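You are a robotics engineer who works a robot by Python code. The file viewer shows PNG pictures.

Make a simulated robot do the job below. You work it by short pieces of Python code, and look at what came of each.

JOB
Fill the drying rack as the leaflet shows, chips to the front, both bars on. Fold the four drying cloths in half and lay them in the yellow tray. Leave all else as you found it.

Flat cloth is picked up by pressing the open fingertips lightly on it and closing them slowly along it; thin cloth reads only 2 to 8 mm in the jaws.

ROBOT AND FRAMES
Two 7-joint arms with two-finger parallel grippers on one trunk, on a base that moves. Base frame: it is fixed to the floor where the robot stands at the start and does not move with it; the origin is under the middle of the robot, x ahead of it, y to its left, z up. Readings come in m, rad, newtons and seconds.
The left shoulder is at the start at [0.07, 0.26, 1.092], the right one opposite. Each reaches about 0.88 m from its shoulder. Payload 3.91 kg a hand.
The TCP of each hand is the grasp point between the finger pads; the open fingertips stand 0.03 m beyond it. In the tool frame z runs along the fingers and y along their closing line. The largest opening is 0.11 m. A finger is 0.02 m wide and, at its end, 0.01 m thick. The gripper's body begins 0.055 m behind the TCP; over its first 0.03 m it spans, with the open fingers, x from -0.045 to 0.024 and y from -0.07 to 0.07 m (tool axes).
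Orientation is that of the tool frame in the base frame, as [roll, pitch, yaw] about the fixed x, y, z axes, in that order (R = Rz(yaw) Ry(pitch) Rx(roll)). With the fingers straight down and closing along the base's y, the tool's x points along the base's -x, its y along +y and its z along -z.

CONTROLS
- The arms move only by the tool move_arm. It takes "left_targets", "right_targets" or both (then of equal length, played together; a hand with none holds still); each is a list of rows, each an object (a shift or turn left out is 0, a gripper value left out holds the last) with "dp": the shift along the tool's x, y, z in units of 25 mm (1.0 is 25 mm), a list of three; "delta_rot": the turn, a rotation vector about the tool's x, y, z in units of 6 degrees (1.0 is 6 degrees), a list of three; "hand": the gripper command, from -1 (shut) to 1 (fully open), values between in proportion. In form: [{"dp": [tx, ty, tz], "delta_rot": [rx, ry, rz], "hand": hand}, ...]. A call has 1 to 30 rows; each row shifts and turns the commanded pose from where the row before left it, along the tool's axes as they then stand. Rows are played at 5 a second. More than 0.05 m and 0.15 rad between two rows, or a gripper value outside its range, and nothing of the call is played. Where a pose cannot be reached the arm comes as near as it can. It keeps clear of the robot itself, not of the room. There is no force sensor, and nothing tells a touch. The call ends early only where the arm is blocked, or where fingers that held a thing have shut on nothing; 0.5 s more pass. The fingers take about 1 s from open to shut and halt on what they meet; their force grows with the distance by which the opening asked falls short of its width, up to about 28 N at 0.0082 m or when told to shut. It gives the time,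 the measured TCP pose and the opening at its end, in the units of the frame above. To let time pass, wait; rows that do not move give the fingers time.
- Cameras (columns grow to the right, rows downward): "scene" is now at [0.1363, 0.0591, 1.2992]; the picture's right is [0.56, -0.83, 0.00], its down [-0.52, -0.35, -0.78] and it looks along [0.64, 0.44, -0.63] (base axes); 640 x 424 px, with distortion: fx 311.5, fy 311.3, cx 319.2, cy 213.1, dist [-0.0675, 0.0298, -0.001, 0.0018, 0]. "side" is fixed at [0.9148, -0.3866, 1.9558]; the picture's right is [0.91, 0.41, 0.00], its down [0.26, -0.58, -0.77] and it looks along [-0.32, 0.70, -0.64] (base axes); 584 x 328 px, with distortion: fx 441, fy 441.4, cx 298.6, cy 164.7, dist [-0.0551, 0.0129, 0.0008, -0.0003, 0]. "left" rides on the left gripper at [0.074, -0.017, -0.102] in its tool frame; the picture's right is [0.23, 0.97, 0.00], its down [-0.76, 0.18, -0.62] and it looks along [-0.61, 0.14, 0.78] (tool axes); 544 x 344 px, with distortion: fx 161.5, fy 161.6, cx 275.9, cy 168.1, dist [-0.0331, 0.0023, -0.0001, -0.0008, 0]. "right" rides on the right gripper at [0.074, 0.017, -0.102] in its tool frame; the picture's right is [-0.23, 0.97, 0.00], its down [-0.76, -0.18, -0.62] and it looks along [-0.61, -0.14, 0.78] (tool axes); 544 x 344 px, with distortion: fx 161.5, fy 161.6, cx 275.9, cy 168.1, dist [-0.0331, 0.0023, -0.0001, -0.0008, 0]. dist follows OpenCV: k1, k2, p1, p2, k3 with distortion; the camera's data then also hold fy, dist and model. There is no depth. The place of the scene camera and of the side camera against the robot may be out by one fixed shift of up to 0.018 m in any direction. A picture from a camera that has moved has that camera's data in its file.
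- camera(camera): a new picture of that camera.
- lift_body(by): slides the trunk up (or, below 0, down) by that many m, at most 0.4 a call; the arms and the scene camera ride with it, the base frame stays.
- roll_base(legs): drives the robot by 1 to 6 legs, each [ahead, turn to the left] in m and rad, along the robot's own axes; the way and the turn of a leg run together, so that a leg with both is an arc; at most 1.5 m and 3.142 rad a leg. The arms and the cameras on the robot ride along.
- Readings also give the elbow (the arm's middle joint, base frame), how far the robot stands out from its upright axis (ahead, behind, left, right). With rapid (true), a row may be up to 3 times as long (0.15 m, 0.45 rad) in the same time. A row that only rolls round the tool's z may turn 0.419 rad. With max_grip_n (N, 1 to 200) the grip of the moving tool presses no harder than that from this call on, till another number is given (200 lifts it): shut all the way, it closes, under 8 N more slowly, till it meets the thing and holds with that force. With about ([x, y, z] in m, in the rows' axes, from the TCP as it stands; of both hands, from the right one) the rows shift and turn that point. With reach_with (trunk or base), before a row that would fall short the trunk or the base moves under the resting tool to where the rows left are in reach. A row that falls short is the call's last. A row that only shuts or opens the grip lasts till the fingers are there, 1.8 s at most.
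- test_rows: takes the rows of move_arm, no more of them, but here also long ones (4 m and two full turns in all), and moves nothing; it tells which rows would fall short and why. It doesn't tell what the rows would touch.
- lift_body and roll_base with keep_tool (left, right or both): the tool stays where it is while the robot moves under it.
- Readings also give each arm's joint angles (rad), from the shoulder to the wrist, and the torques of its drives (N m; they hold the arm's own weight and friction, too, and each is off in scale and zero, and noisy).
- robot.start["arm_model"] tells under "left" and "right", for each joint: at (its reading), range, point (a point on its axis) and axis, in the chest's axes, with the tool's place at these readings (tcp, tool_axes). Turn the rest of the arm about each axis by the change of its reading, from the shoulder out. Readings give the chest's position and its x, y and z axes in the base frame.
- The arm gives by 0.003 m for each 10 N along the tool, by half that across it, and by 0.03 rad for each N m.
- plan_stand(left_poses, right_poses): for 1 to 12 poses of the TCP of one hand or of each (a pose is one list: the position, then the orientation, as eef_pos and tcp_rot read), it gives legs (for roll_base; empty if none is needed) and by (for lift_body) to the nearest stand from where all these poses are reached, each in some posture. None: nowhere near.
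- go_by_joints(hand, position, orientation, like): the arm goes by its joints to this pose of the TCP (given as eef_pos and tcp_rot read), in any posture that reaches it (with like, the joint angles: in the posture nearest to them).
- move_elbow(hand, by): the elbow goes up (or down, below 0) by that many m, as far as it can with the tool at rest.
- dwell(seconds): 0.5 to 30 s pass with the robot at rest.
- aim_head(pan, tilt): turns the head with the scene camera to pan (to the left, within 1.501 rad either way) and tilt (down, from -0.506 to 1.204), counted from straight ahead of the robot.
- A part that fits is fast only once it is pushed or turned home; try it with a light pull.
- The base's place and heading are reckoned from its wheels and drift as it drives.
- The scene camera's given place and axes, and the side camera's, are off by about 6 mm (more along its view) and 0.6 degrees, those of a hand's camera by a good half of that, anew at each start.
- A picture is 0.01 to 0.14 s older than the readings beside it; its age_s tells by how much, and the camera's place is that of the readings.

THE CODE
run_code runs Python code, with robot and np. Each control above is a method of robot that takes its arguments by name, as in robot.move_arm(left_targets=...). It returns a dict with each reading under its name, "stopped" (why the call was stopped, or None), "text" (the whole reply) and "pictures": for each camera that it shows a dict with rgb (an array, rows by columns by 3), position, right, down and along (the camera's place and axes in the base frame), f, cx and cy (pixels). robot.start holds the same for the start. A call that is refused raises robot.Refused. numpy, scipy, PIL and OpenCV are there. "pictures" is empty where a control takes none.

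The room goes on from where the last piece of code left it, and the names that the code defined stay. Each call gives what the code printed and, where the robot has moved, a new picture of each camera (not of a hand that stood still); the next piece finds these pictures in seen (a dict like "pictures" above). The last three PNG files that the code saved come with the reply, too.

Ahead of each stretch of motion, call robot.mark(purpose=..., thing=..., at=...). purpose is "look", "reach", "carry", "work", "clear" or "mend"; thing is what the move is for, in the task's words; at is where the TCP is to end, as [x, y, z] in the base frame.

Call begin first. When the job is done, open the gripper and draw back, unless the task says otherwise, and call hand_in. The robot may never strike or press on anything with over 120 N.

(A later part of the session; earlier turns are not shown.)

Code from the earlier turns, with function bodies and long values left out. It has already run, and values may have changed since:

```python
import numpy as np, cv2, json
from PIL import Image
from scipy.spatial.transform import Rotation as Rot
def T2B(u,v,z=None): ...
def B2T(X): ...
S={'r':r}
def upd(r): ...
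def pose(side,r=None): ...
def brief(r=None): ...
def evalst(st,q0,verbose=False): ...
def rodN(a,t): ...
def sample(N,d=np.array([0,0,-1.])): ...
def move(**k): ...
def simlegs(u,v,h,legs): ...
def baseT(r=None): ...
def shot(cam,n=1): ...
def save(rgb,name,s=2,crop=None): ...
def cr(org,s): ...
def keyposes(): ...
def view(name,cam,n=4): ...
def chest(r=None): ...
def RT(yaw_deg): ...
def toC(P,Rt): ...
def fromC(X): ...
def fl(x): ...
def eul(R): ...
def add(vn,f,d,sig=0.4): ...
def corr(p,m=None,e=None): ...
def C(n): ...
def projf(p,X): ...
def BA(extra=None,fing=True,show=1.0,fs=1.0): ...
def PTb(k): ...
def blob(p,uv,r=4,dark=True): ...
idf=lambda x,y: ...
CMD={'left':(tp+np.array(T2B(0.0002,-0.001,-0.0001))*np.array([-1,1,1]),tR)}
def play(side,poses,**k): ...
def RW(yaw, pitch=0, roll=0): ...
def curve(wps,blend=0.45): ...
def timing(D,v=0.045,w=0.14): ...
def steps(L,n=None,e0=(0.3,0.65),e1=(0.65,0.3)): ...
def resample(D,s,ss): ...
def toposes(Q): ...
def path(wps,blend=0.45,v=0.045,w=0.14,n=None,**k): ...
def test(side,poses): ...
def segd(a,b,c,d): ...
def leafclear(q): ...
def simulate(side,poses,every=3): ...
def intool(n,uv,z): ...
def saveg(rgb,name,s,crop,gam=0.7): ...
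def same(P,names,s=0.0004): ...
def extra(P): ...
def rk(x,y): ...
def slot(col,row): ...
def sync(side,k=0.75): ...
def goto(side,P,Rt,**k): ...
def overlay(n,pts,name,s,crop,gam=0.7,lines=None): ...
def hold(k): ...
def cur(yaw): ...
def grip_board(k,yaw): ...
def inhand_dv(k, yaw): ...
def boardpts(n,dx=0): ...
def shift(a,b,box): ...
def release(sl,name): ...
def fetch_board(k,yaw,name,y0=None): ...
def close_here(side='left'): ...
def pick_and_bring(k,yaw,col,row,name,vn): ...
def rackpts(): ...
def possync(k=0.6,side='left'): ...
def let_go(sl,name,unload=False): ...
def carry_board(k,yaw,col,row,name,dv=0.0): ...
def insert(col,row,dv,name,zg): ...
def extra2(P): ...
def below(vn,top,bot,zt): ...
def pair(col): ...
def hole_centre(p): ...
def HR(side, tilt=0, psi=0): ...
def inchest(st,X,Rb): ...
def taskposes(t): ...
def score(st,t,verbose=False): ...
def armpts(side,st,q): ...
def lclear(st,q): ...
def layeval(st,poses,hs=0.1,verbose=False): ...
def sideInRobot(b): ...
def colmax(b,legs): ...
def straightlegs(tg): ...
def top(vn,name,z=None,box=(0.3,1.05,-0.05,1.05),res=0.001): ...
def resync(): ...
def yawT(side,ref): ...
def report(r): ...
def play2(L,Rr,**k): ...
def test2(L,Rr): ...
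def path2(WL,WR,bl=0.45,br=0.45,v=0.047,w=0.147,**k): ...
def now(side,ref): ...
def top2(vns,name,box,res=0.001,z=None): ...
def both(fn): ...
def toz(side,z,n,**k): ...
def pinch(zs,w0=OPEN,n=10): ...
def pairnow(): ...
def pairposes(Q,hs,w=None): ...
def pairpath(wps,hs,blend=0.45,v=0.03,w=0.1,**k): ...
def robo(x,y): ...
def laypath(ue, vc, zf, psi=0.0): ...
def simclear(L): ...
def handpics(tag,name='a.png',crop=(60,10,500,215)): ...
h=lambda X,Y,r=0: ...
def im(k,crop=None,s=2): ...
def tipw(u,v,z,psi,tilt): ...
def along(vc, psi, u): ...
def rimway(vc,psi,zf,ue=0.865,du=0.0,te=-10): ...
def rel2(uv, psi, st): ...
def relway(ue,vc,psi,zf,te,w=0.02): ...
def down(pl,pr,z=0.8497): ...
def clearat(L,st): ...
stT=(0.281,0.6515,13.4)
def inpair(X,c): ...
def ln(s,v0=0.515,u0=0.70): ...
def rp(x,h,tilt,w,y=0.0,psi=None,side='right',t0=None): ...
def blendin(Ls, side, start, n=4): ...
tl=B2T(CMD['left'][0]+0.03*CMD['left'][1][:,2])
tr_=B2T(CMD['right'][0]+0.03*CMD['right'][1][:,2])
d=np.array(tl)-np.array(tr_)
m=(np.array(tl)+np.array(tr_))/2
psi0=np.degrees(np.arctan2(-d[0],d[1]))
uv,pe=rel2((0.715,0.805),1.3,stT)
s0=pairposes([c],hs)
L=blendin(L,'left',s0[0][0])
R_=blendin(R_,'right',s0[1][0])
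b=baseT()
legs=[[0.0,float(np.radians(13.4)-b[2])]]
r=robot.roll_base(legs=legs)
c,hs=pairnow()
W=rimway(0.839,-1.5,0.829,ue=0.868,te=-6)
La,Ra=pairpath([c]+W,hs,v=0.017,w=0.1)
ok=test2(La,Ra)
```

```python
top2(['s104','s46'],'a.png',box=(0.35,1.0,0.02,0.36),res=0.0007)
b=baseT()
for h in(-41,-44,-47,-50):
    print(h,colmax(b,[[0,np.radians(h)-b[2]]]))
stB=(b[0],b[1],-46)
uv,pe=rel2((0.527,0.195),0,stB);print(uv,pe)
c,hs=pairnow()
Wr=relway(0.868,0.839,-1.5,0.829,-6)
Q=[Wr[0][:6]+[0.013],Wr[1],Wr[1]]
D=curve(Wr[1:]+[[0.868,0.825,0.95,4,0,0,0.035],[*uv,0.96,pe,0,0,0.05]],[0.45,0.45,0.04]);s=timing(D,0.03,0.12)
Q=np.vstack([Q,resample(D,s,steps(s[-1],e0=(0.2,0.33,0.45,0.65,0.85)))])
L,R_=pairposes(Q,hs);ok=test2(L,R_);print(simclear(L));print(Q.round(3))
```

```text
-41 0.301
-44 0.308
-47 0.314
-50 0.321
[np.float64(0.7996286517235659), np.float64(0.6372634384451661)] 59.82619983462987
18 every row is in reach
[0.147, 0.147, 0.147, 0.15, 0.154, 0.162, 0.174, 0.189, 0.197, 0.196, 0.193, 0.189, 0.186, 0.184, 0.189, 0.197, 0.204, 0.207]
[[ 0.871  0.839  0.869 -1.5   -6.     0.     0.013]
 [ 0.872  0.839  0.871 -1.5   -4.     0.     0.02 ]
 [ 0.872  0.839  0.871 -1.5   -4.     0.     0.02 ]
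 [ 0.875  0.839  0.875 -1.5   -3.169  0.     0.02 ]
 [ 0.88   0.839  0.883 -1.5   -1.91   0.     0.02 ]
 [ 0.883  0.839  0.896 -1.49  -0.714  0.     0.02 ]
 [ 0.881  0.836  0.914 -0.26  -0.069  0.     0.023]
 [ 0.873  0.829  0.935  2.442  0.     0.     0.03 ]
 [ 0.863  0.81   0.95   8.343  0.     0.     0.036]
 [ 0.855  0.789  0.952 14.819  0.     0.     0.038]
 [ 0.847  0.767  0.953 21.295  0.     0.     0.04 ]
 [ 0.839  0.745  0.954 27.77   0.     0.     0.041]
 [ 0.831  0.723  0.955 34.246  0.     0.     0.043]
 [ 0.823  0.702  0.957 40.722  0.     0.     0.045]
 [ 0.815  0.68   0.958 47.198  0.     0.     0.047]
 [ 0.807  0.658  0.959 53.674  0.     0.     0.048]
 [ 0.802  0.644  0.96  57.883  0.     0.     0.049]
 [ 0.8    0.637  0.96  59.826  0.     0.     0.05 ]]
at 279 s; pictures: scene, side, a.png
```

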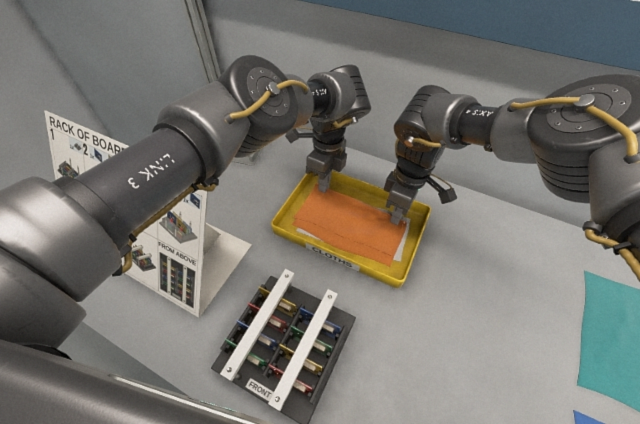

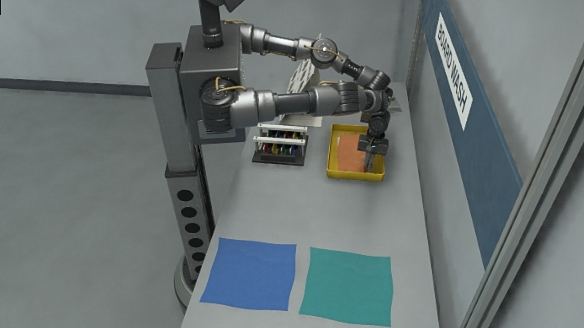

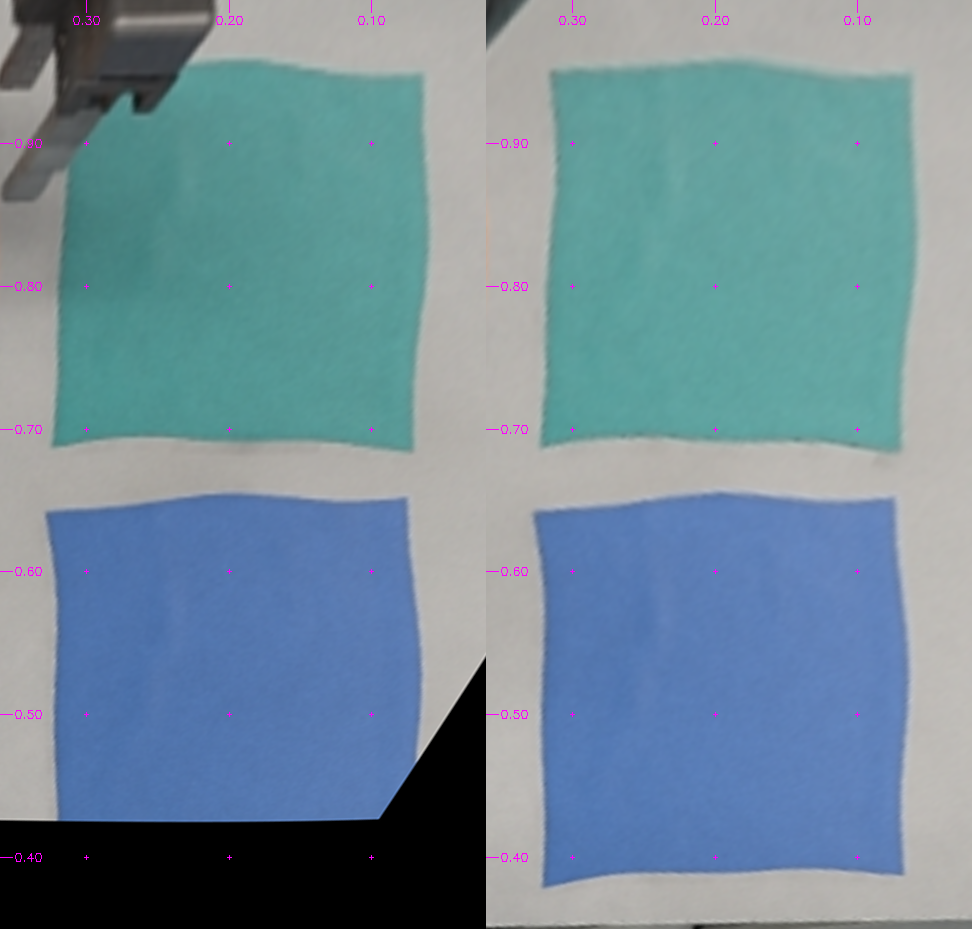

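```python
robot.mark(purpose='clear',thing='orange drying cloth',at=[float(x) for x in L[-1][0]])
play2(L,R_)
view('s115','scene');view('l115','left',3)
top2(['s115','l115'],'a.png',box=(0.68,0.96,0.65,1.02),res=0.0006,z=0.832)
Image.fromarray(im('l115',(200,0,500,200),4)).save('b.png')
```

```text
left T [0.7146 0.6875 0.9606] err [-0.4  1.   0.6] mrad [ 4. -0.  1.] w 0.0491 q [1.679, -0.202, -1.854, 1.58, -1.269, 0.103, 2.588] elb [0.66 0.91 1.29]
right T [0.8837 0.5884 0.9605] err [-0.5  0.3  0.5] mrad [-3. -3. -0.] w 0.0498 q [1.817, 0.342, -2.201, 1.55, -1.03, 0.239, 0.398] elb [0.78 0.4  1.34]
zc 1.2636 t 283.7
at 284 s; pictures: scene, right, left, side, a.png, b.png
```

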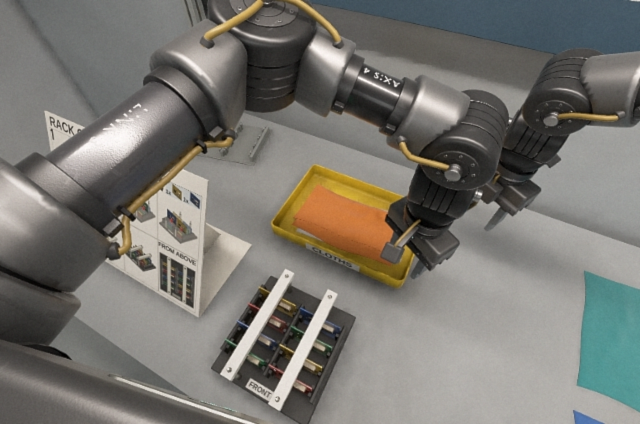

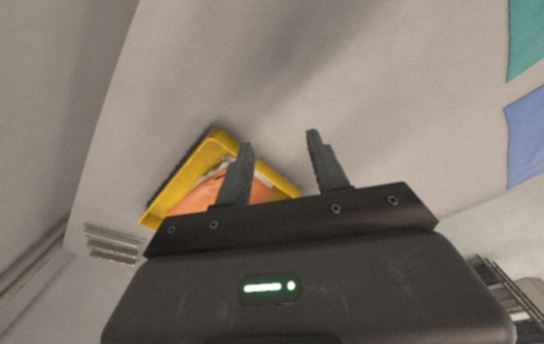

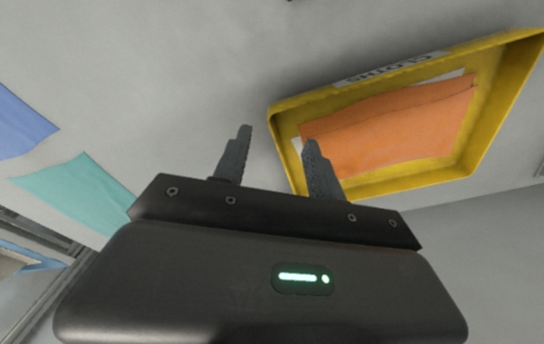

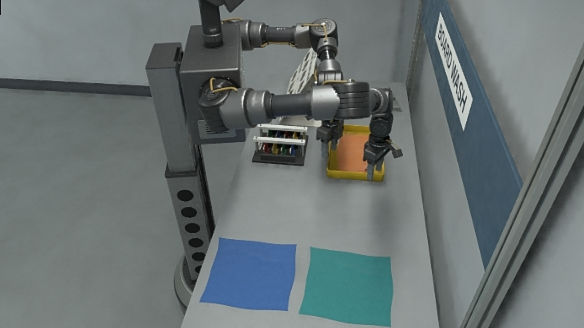

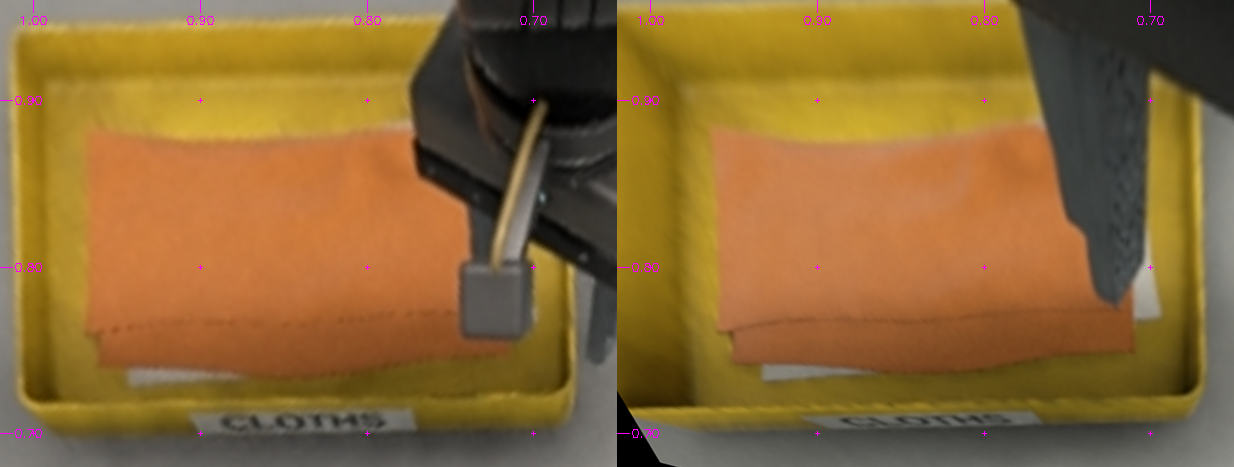

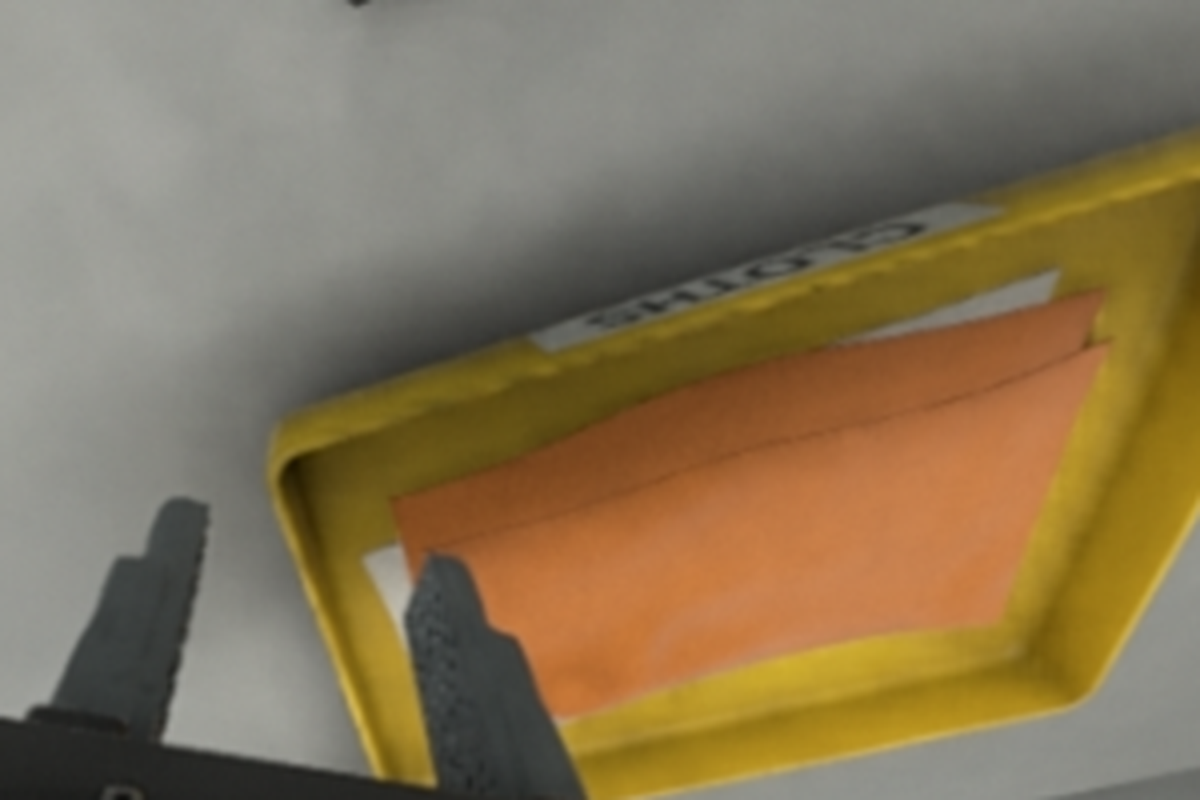

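```python
b=baseT();legs=[[0.0,float(np.radians(-46)-b[2])]];print(colmax(b,legs))
robot.mark(purpose='reach',thing='blue drying cloth',at=[float(x) for x in T2B(0.524,0.295,0.96)])
r=robot.roll_base(legs=legs);upd(r);resync();brief(S['r']);print(baseT(),np.degrees(baseT()[2]),r['stopped'])
view('s116','scene');view('l116','left',3);view('r116','right',3)
top2(['s116'],'a.png',box=(0.35,0.69,0.03,0.37),res=0.0005)
top2(['l116','r116'],'b.png',box=(0.35,0.69,0.03,0.37),res=0.0005)
print(pairnow())
```

```text
0.312
t 286.9 base [0.0716, 0.705, -0.511] chest [0.0709, 0.7063, 1.2636] head [0.251, 0.948]
left [0.4129, 0.4332, 0.9597] T [0.5236 0.2899 0.9597] [3.138, -0.002, 1.864] w 0.0491 q [1.677, -0.204, -1.855, 1.578, -1.269, 0.101, 2.587] elb [0.6878 0.4426 1.294 ]
right [0.469, 0.2463, 0.9609] T [0.5212 0.0948 0.9609] [3.14, -0.004, -1.279] w 0.0498 q [1.817, 0.342, -2.199, 1.552, -1.031, 0.239, 0.4] elb [0.3074 0.0913 1.335 ]
[ 0.2791  0.6513 -0.8147] -46.67814333118507 None
([np.float64(0.5223713820282577), np.float64(0.19234111426808367), np.float64(0.9602999999999999), np.float64(-0.6923187494994121), 0, 0], np.float64(0.09756897560187867))
at 287 s; pictures: scene, right, left, side, a.png, b.png
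```

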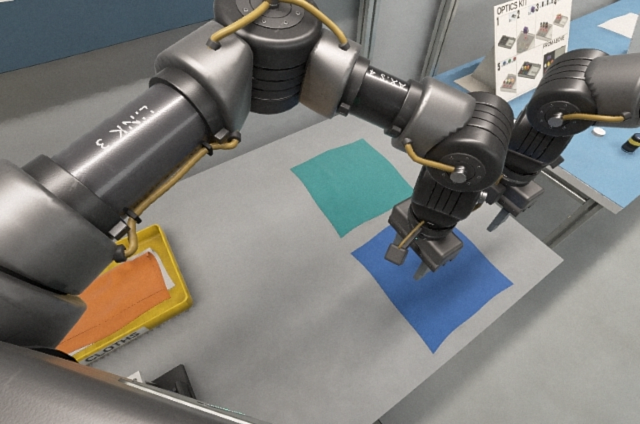

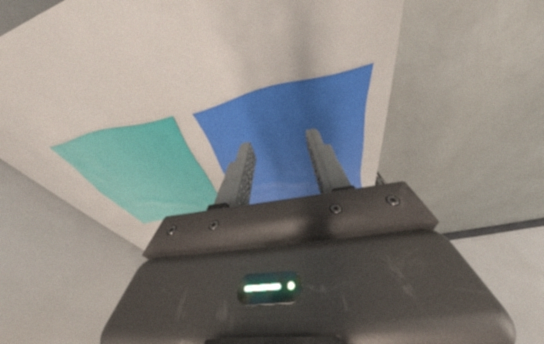

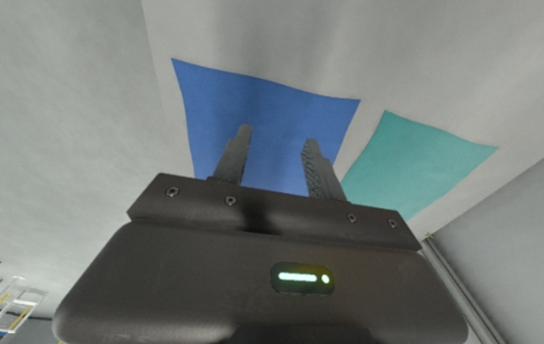

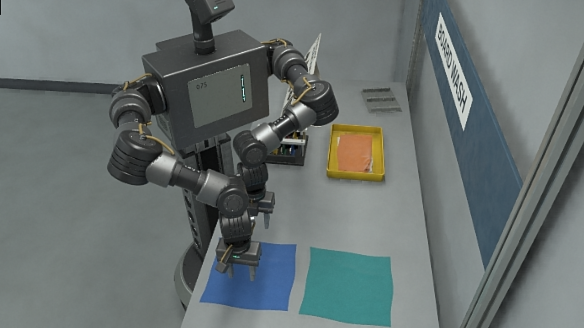

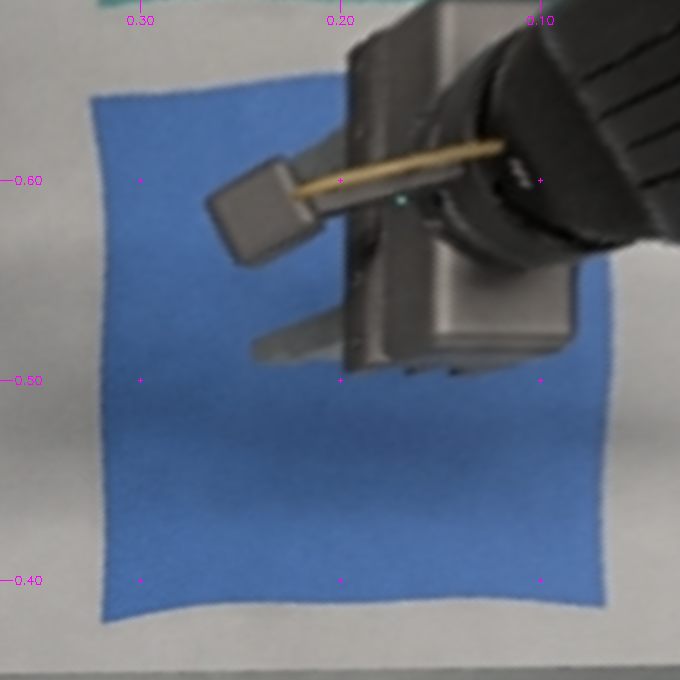

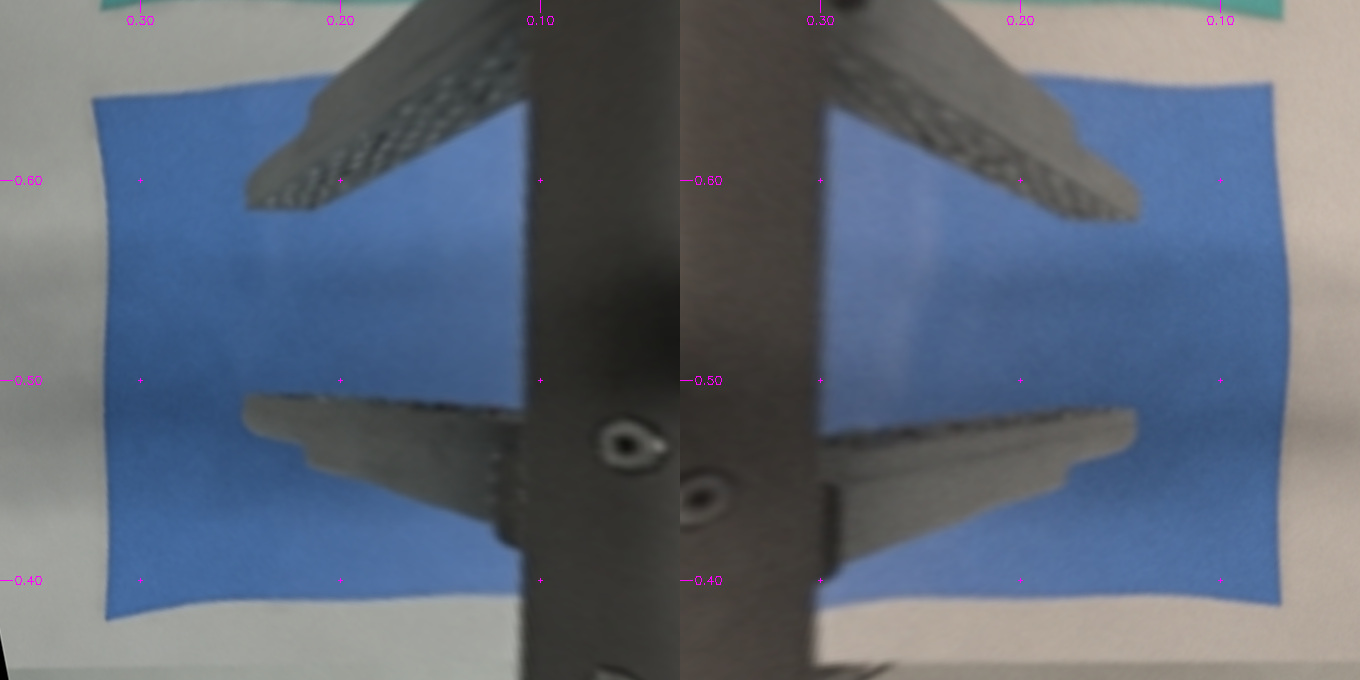

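```python
OPEN=0.05
L,R_=down((0.523,0.291),(0.5275,0.091),z=0.8498)
if test2(L,R_):
    robot.mark(purpose='reach',thing='blue drying cloth',at=[float(x) for x in L[-1][0]])
    play2(L,R_)
    e=[pose(s)[0][2]-CMD[s][0][2] for s in('left','right')];print(e)
    view('l117','left',2);view('r117','right',2)
    if min(e)>0.0009 and max(e)<0.0032:
        pinch({'left':0.8498,'right':0.8498},w0=0.05,n=9)
    view('l118','left',2);view('r118','right',2);view('s118','scene')
    top2(['l117','r117'],'a.png',box=(0.35,0.69,0.03,0.37),res=0.0006)
    top2(['l118','r118'],'b.png',box=(0.35,0.69,0.03,0.37),res=0.0006)
```

```text
8 every row is in reach
left T [0.5227 0.2911 0.8516] err [-0.3  0.1  1.8] mrad [-4.  1. -2.] w 0.0491 q [1.473, -0.239, -2.009, 1.422, -1.145, -0.037, 2.512] elb [0.68 0.44 1.22]
right T [0.5278 0.0912 0.8515] err [0.3 0.2 1.7] mrad [-0.  2.  1.] w 0.0498 q [1.574, 0.288, -2.201, 1.339, -0.956, 0.14, 0.255] elb [0.33 0.1  1.25]
zc 1.2635 t 288.8
[np.float64(0.0018000000000000238), np.float64(0.0017000000000000348)]
left T [0.5228 0.2909 0.8516] err [-0.2 -0.1  1.8] mrad [ 0. -6. -2.] w 0.0063 q [1.473, -0.246, -2.011, 1.415, -1.152, -0.033, 2.512] elb [0.67 0.44 1.22]
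right T [0.5275 0.0916 0.8513] err [0.  0.6 1.5] mrad [ 0. -6.  2.] w 0.0021 q [1.574, 0.297, -2.197, 1.349, -0.953, 0.131, 0.257] elb [0.33 0.1  1.25]
zc 1.2634 t 297.6
at 298 s; pictures: scene, right, left, side, a.png, b.png
```

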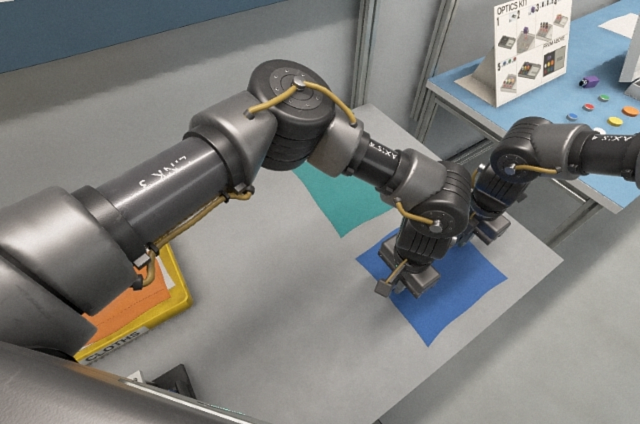

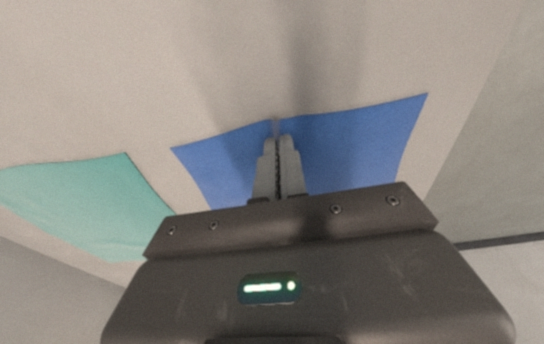

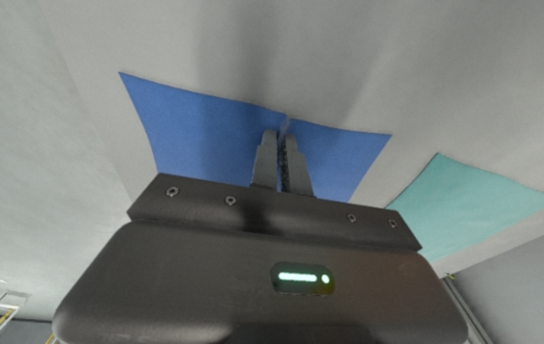

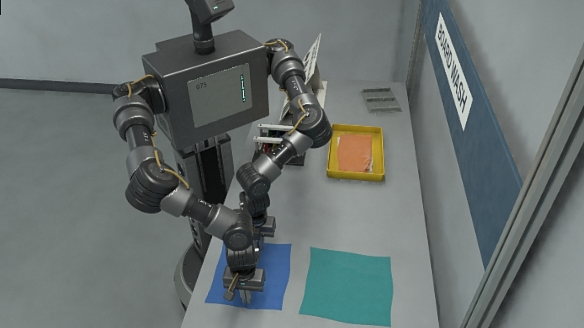

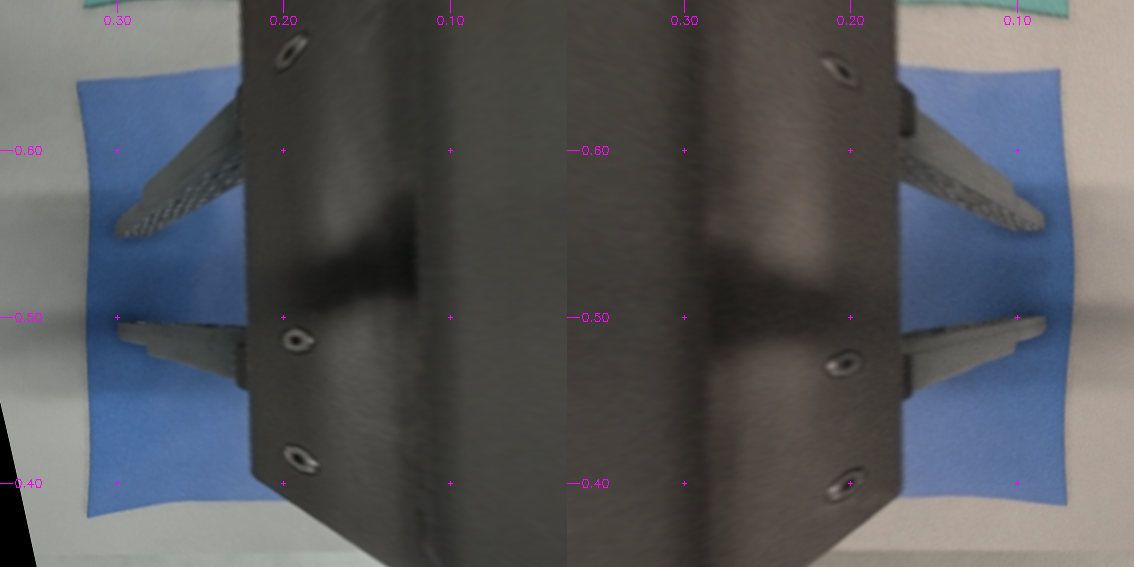

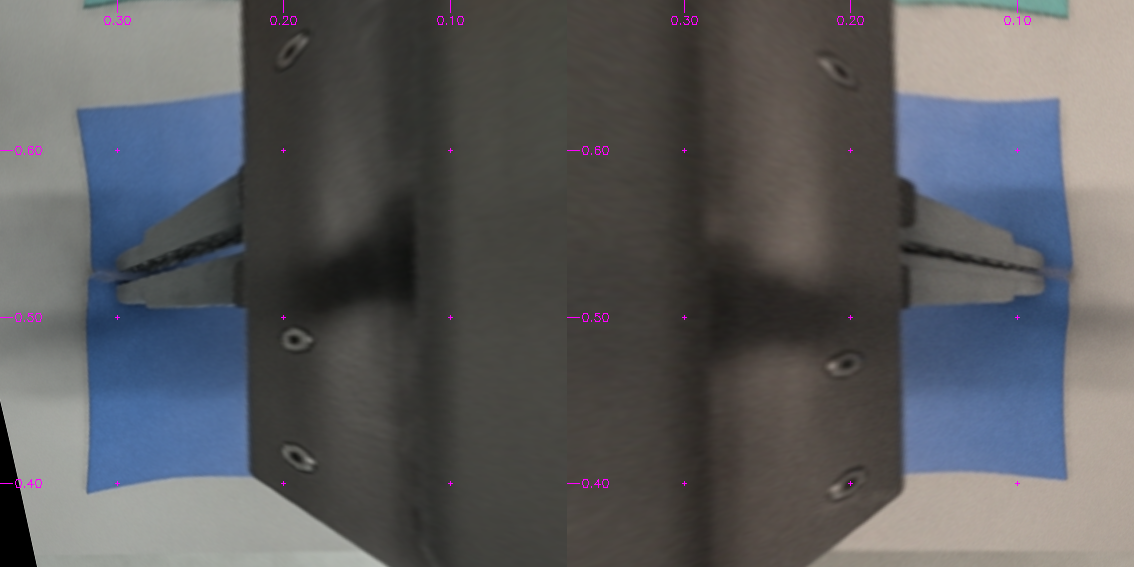

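```python
c,hs=pairnow()
uv,pe=rel2((0.715,0.805),1.3,stT);print(c,hs,uv,pe)
L,R_=pairpath([c,[c[0],c[1],1.02,c[3],0,0],[*uv,1.035,pe,-15,0]],hs,blend=[0.05],v=0.022,w=0.09)
ok=test2(L,R_);cl=clearat(L,stT);print(cl)
if ok and min(cl[0])>0.115:
    robot.mark(purpose='work',thing='blue drying cloth',at=[float(x) for x in L[-1][0]])
    play2(L,R_)
    view('s119','scene');handpics('119','a.png')
    Image.fromarray(im('s119',(180,100,460,330),4)).save('b.png')
```

```text
[np.float64(0.52525), np.float64(0.19100000000000003), np.float64(0.8498), np.float64(1.2889375601868807), 0, 0] 0.10002530929719738 [np.float64(0.6289734104999656), np.float64(0.35209577867969283)] -58.72084755167199
22 every row is in reach
([0.239, 0.196, 0.153, 0.128], array([ 1.88,  0.27, -1.98,  1.7 , -1.31,  0.5 ,  1.17]))
left T [0.7135 0.4038 1.0354] err [-1.  -0.2  0.4] mrad [ 0. -2.  3.] w 0.0021 q [1.925, 0.251, -2.054, 1.723, -1.23, 0.527, 1.206] elb [0.81 0.57 1.38]
right T [0.5432 0.2998 1.0353] err [-0.3 -0.4  0.3] mrad [ 2. -4.  2.] w 0.0021 q [1.833, 0.162, -1.852, 1.787, -1.206, 0.454, 1.852] elb [0.37 0.13 1.35]
zc 1.2627 t 302.5
at 303 s; pictures: scene, right, left, side, a.png, b.png
```

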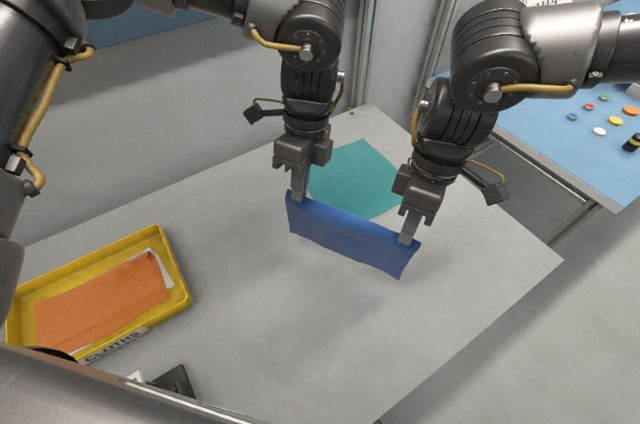

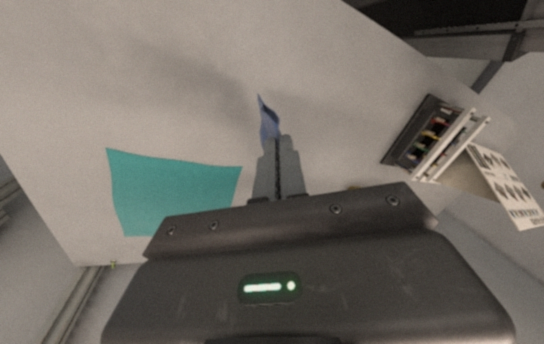

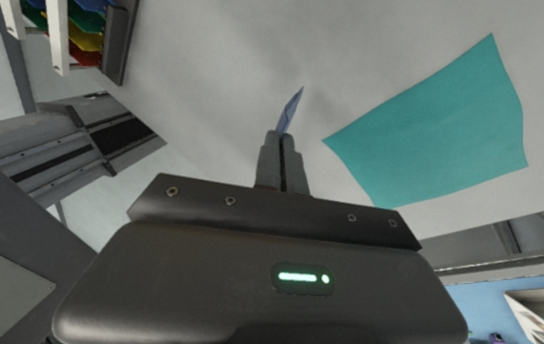

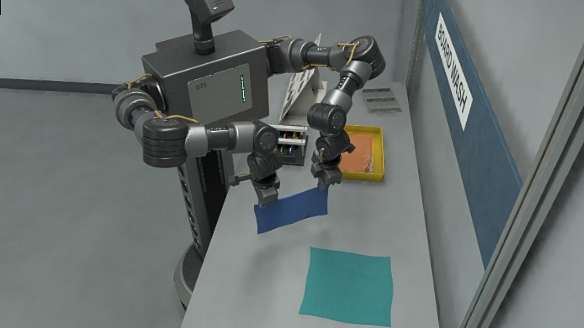

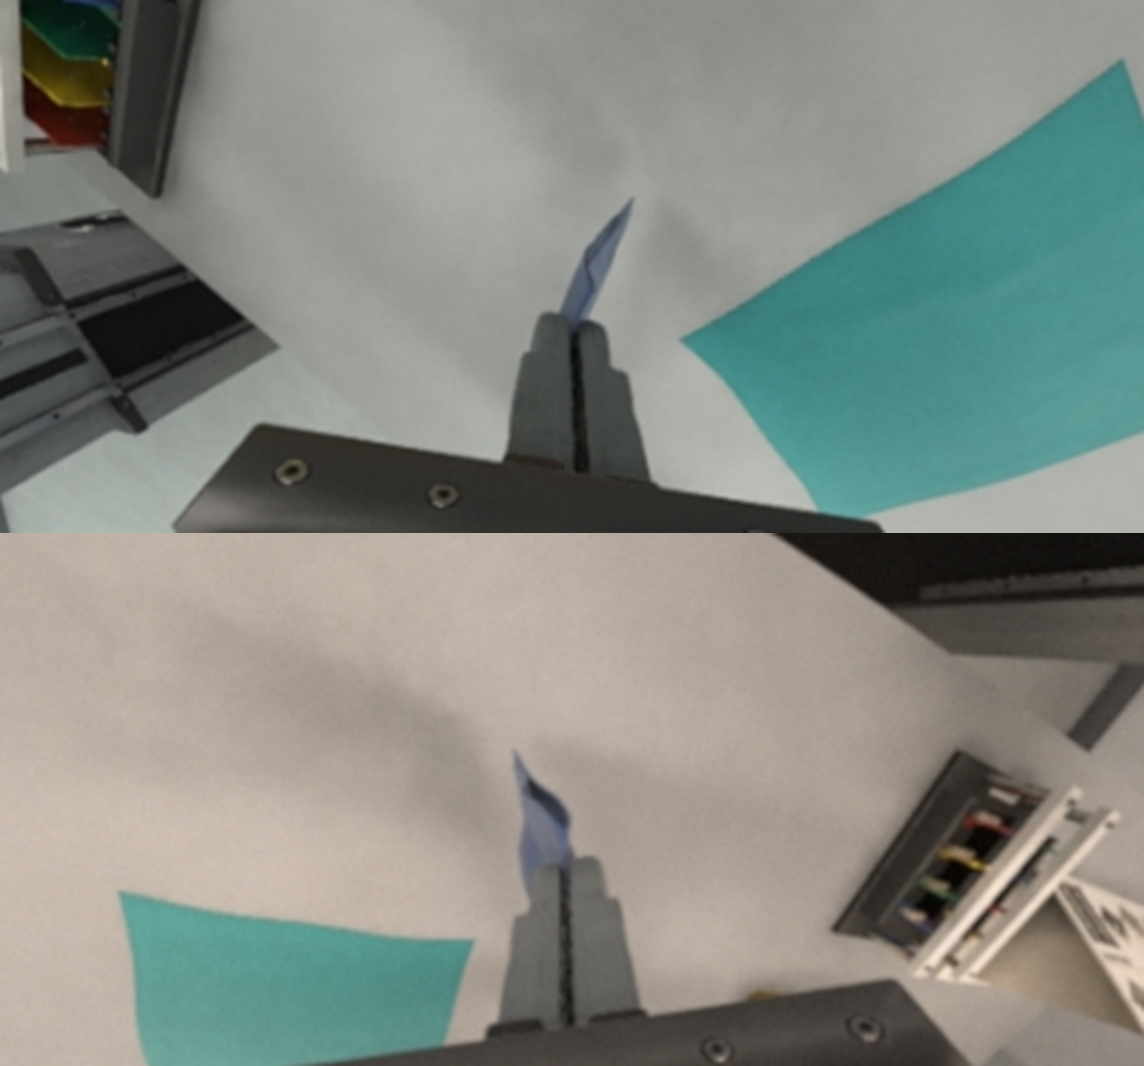

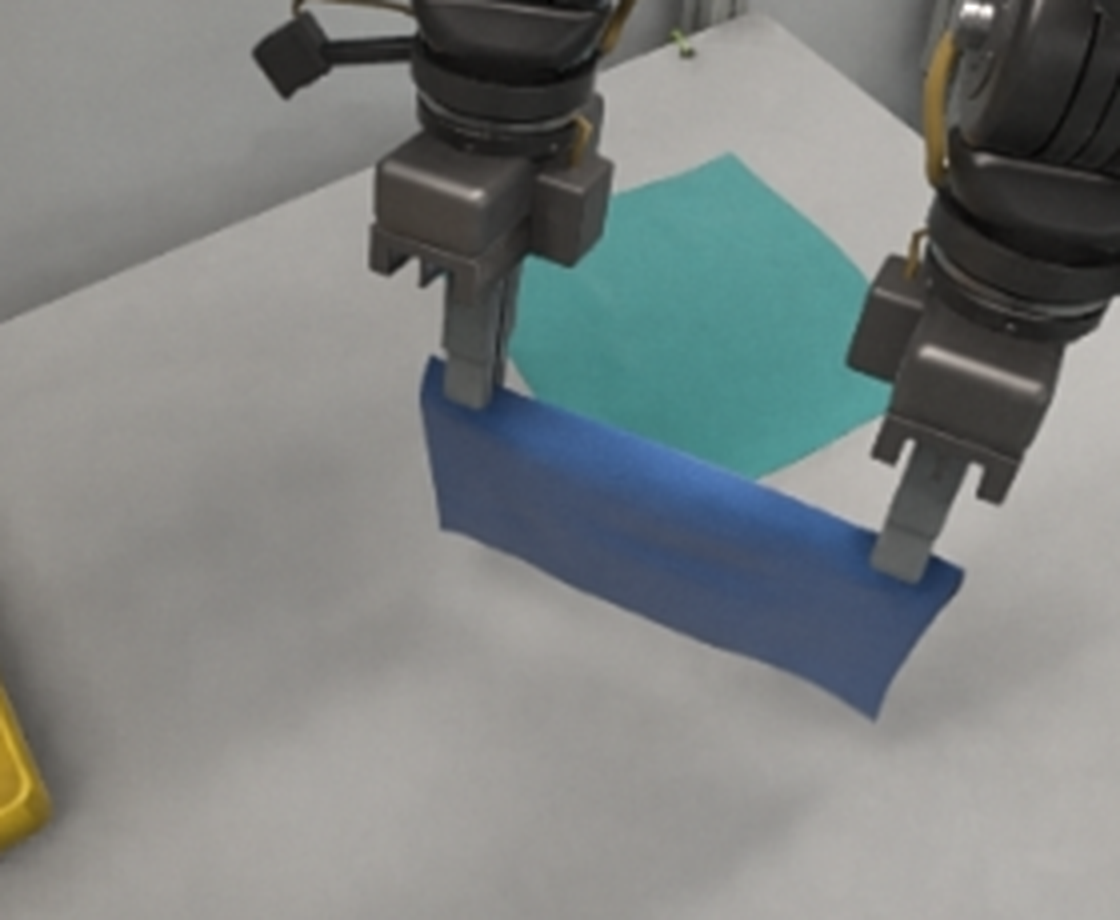

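```python
b=baseT();legs=[[0.0,float(np.radians(13.0)-b[2])]];print(colmax(b,legs))
robot.mark(purpose='carry',thing='blue drying cloth',at=[float(x) for x in T2B(0.713,0.904,1.035)])
r=robot.roll_base(legs=legs);upd(r);resync();print(baseT(),np.degrees(baseT()[2]),r['stopped'],pairnow())
view('s120','scene');view('l120','left',2);view('r120','right',2)
top2(['s115','s120'],'a.png',box=(0.66,0.96,0.64,1.04),res=0.0006,z=0.857)
top2(['l120','r120'],'b.png',box=(0.66,0.96,0.64,1.04),res=0.0006,z=0.832)
```

```text
0.314
[0.2779 0.655  0.2373] 13.59701671657754 None ([np.float64(0.7141504431030251), np.float64(0.8058136537784358), np.float64(1.0347), np.float64(1.3064907686065217), 0, 0], np.float64(0.10008721197036101))
at 307 s; pictures: scene, right, left, side, a.png, b.png
```

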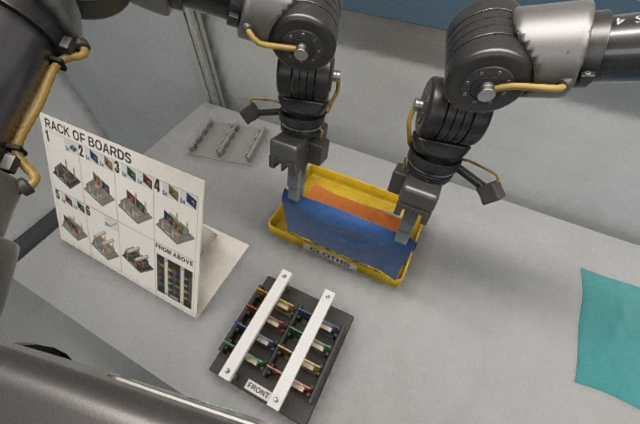

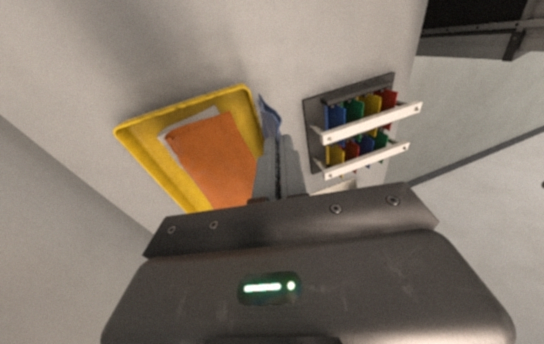

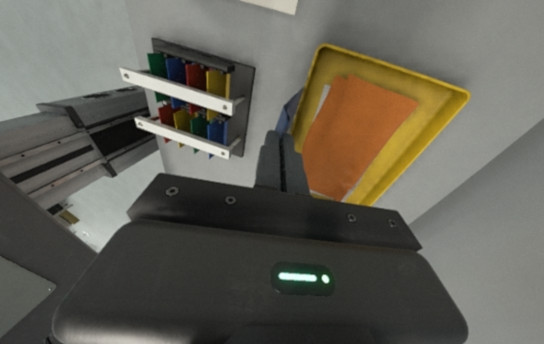

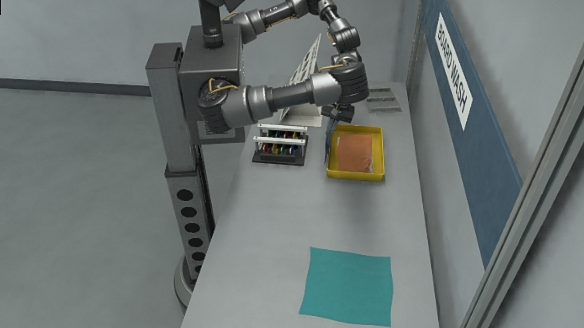

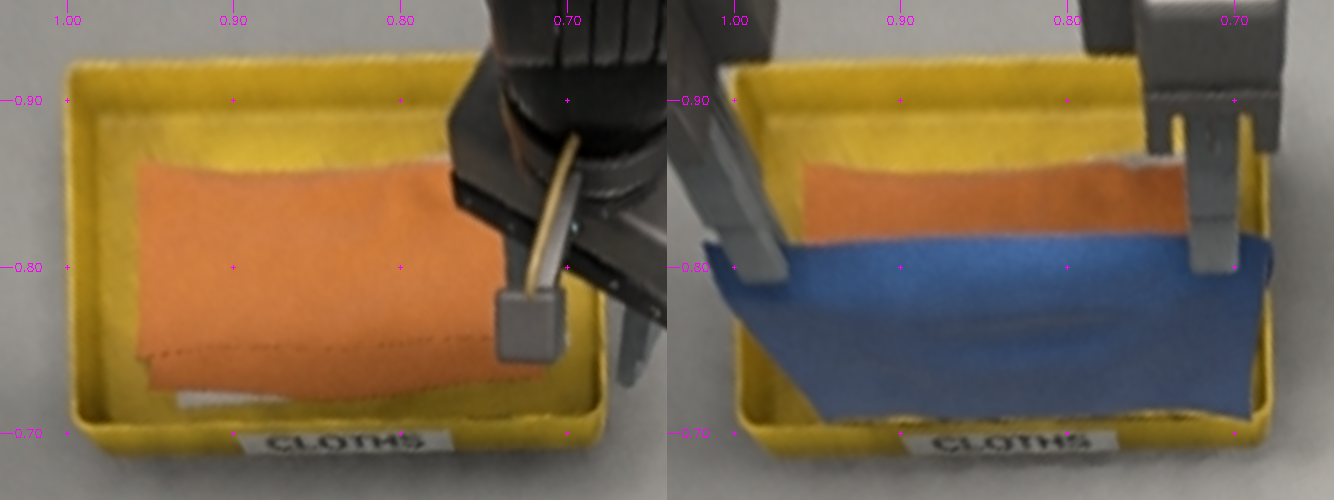

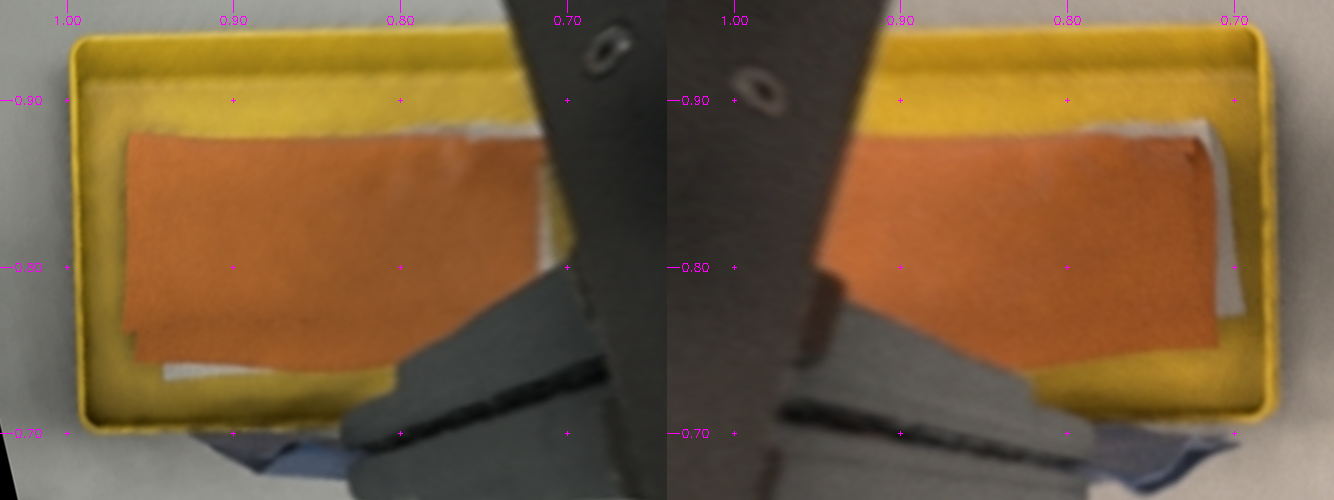

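```python
c,hs=pairnow();c[4]=-15
W=rimway(0.837,1.3,0.838,ue=0.870,te=-6)
W[0][1]=0.828;W[1][1]=0.833
La,Ra=pairpath([c]+W,hs,v=0.016,w=0.1)
ok=test2(La,Ra);print(simclear(La))
if ok and min(simclear(La))>0.11:
    robot.mark(purpose='carry',thing='blue drying cloth',at=[float(x) for x in La[-1][0]])
    play2(La,Ra)
    view('s121','scene');handpics('121','b.png')
    top('s121','a.png',box=(0.68,0.96,0.65,1.02),res=0.0005,z=0.835)
```

```text
21 every row is in reach
[0.143, 0.134, 0.122, 0.117, 0.119, 0.124, 0.134, 0.146, 0.159, 0.172, 0.184, 0.191, 0.187, 0.184, 0.181, 0.177, 0.174, 0.172, 0.167, 0.162, 0.16]
left T [0.8707 0.9374 0.8782] err [-0.2 -0.9  0.4] mrad [ 2.  2. -3.] w 0.0021 q [1.529, -0.082, -2.34, 0.667, -1.101, 0.611, 0.66] elb [0.66 0.96 1.22]
right T [0.8754 0.7382 0.8776] err [ 0.   0.  -0.2] mrad [-2. -0.  1.] w 0.0021 q [1.567, -0.122, -2.248, 0.902, -1.033, 0.497, 1.339] elb [0.75 0.57 1.24]
zc 1.2619 t 311.5
at 311 s; pictures: scene, right, left, side, b.png, a.png
```

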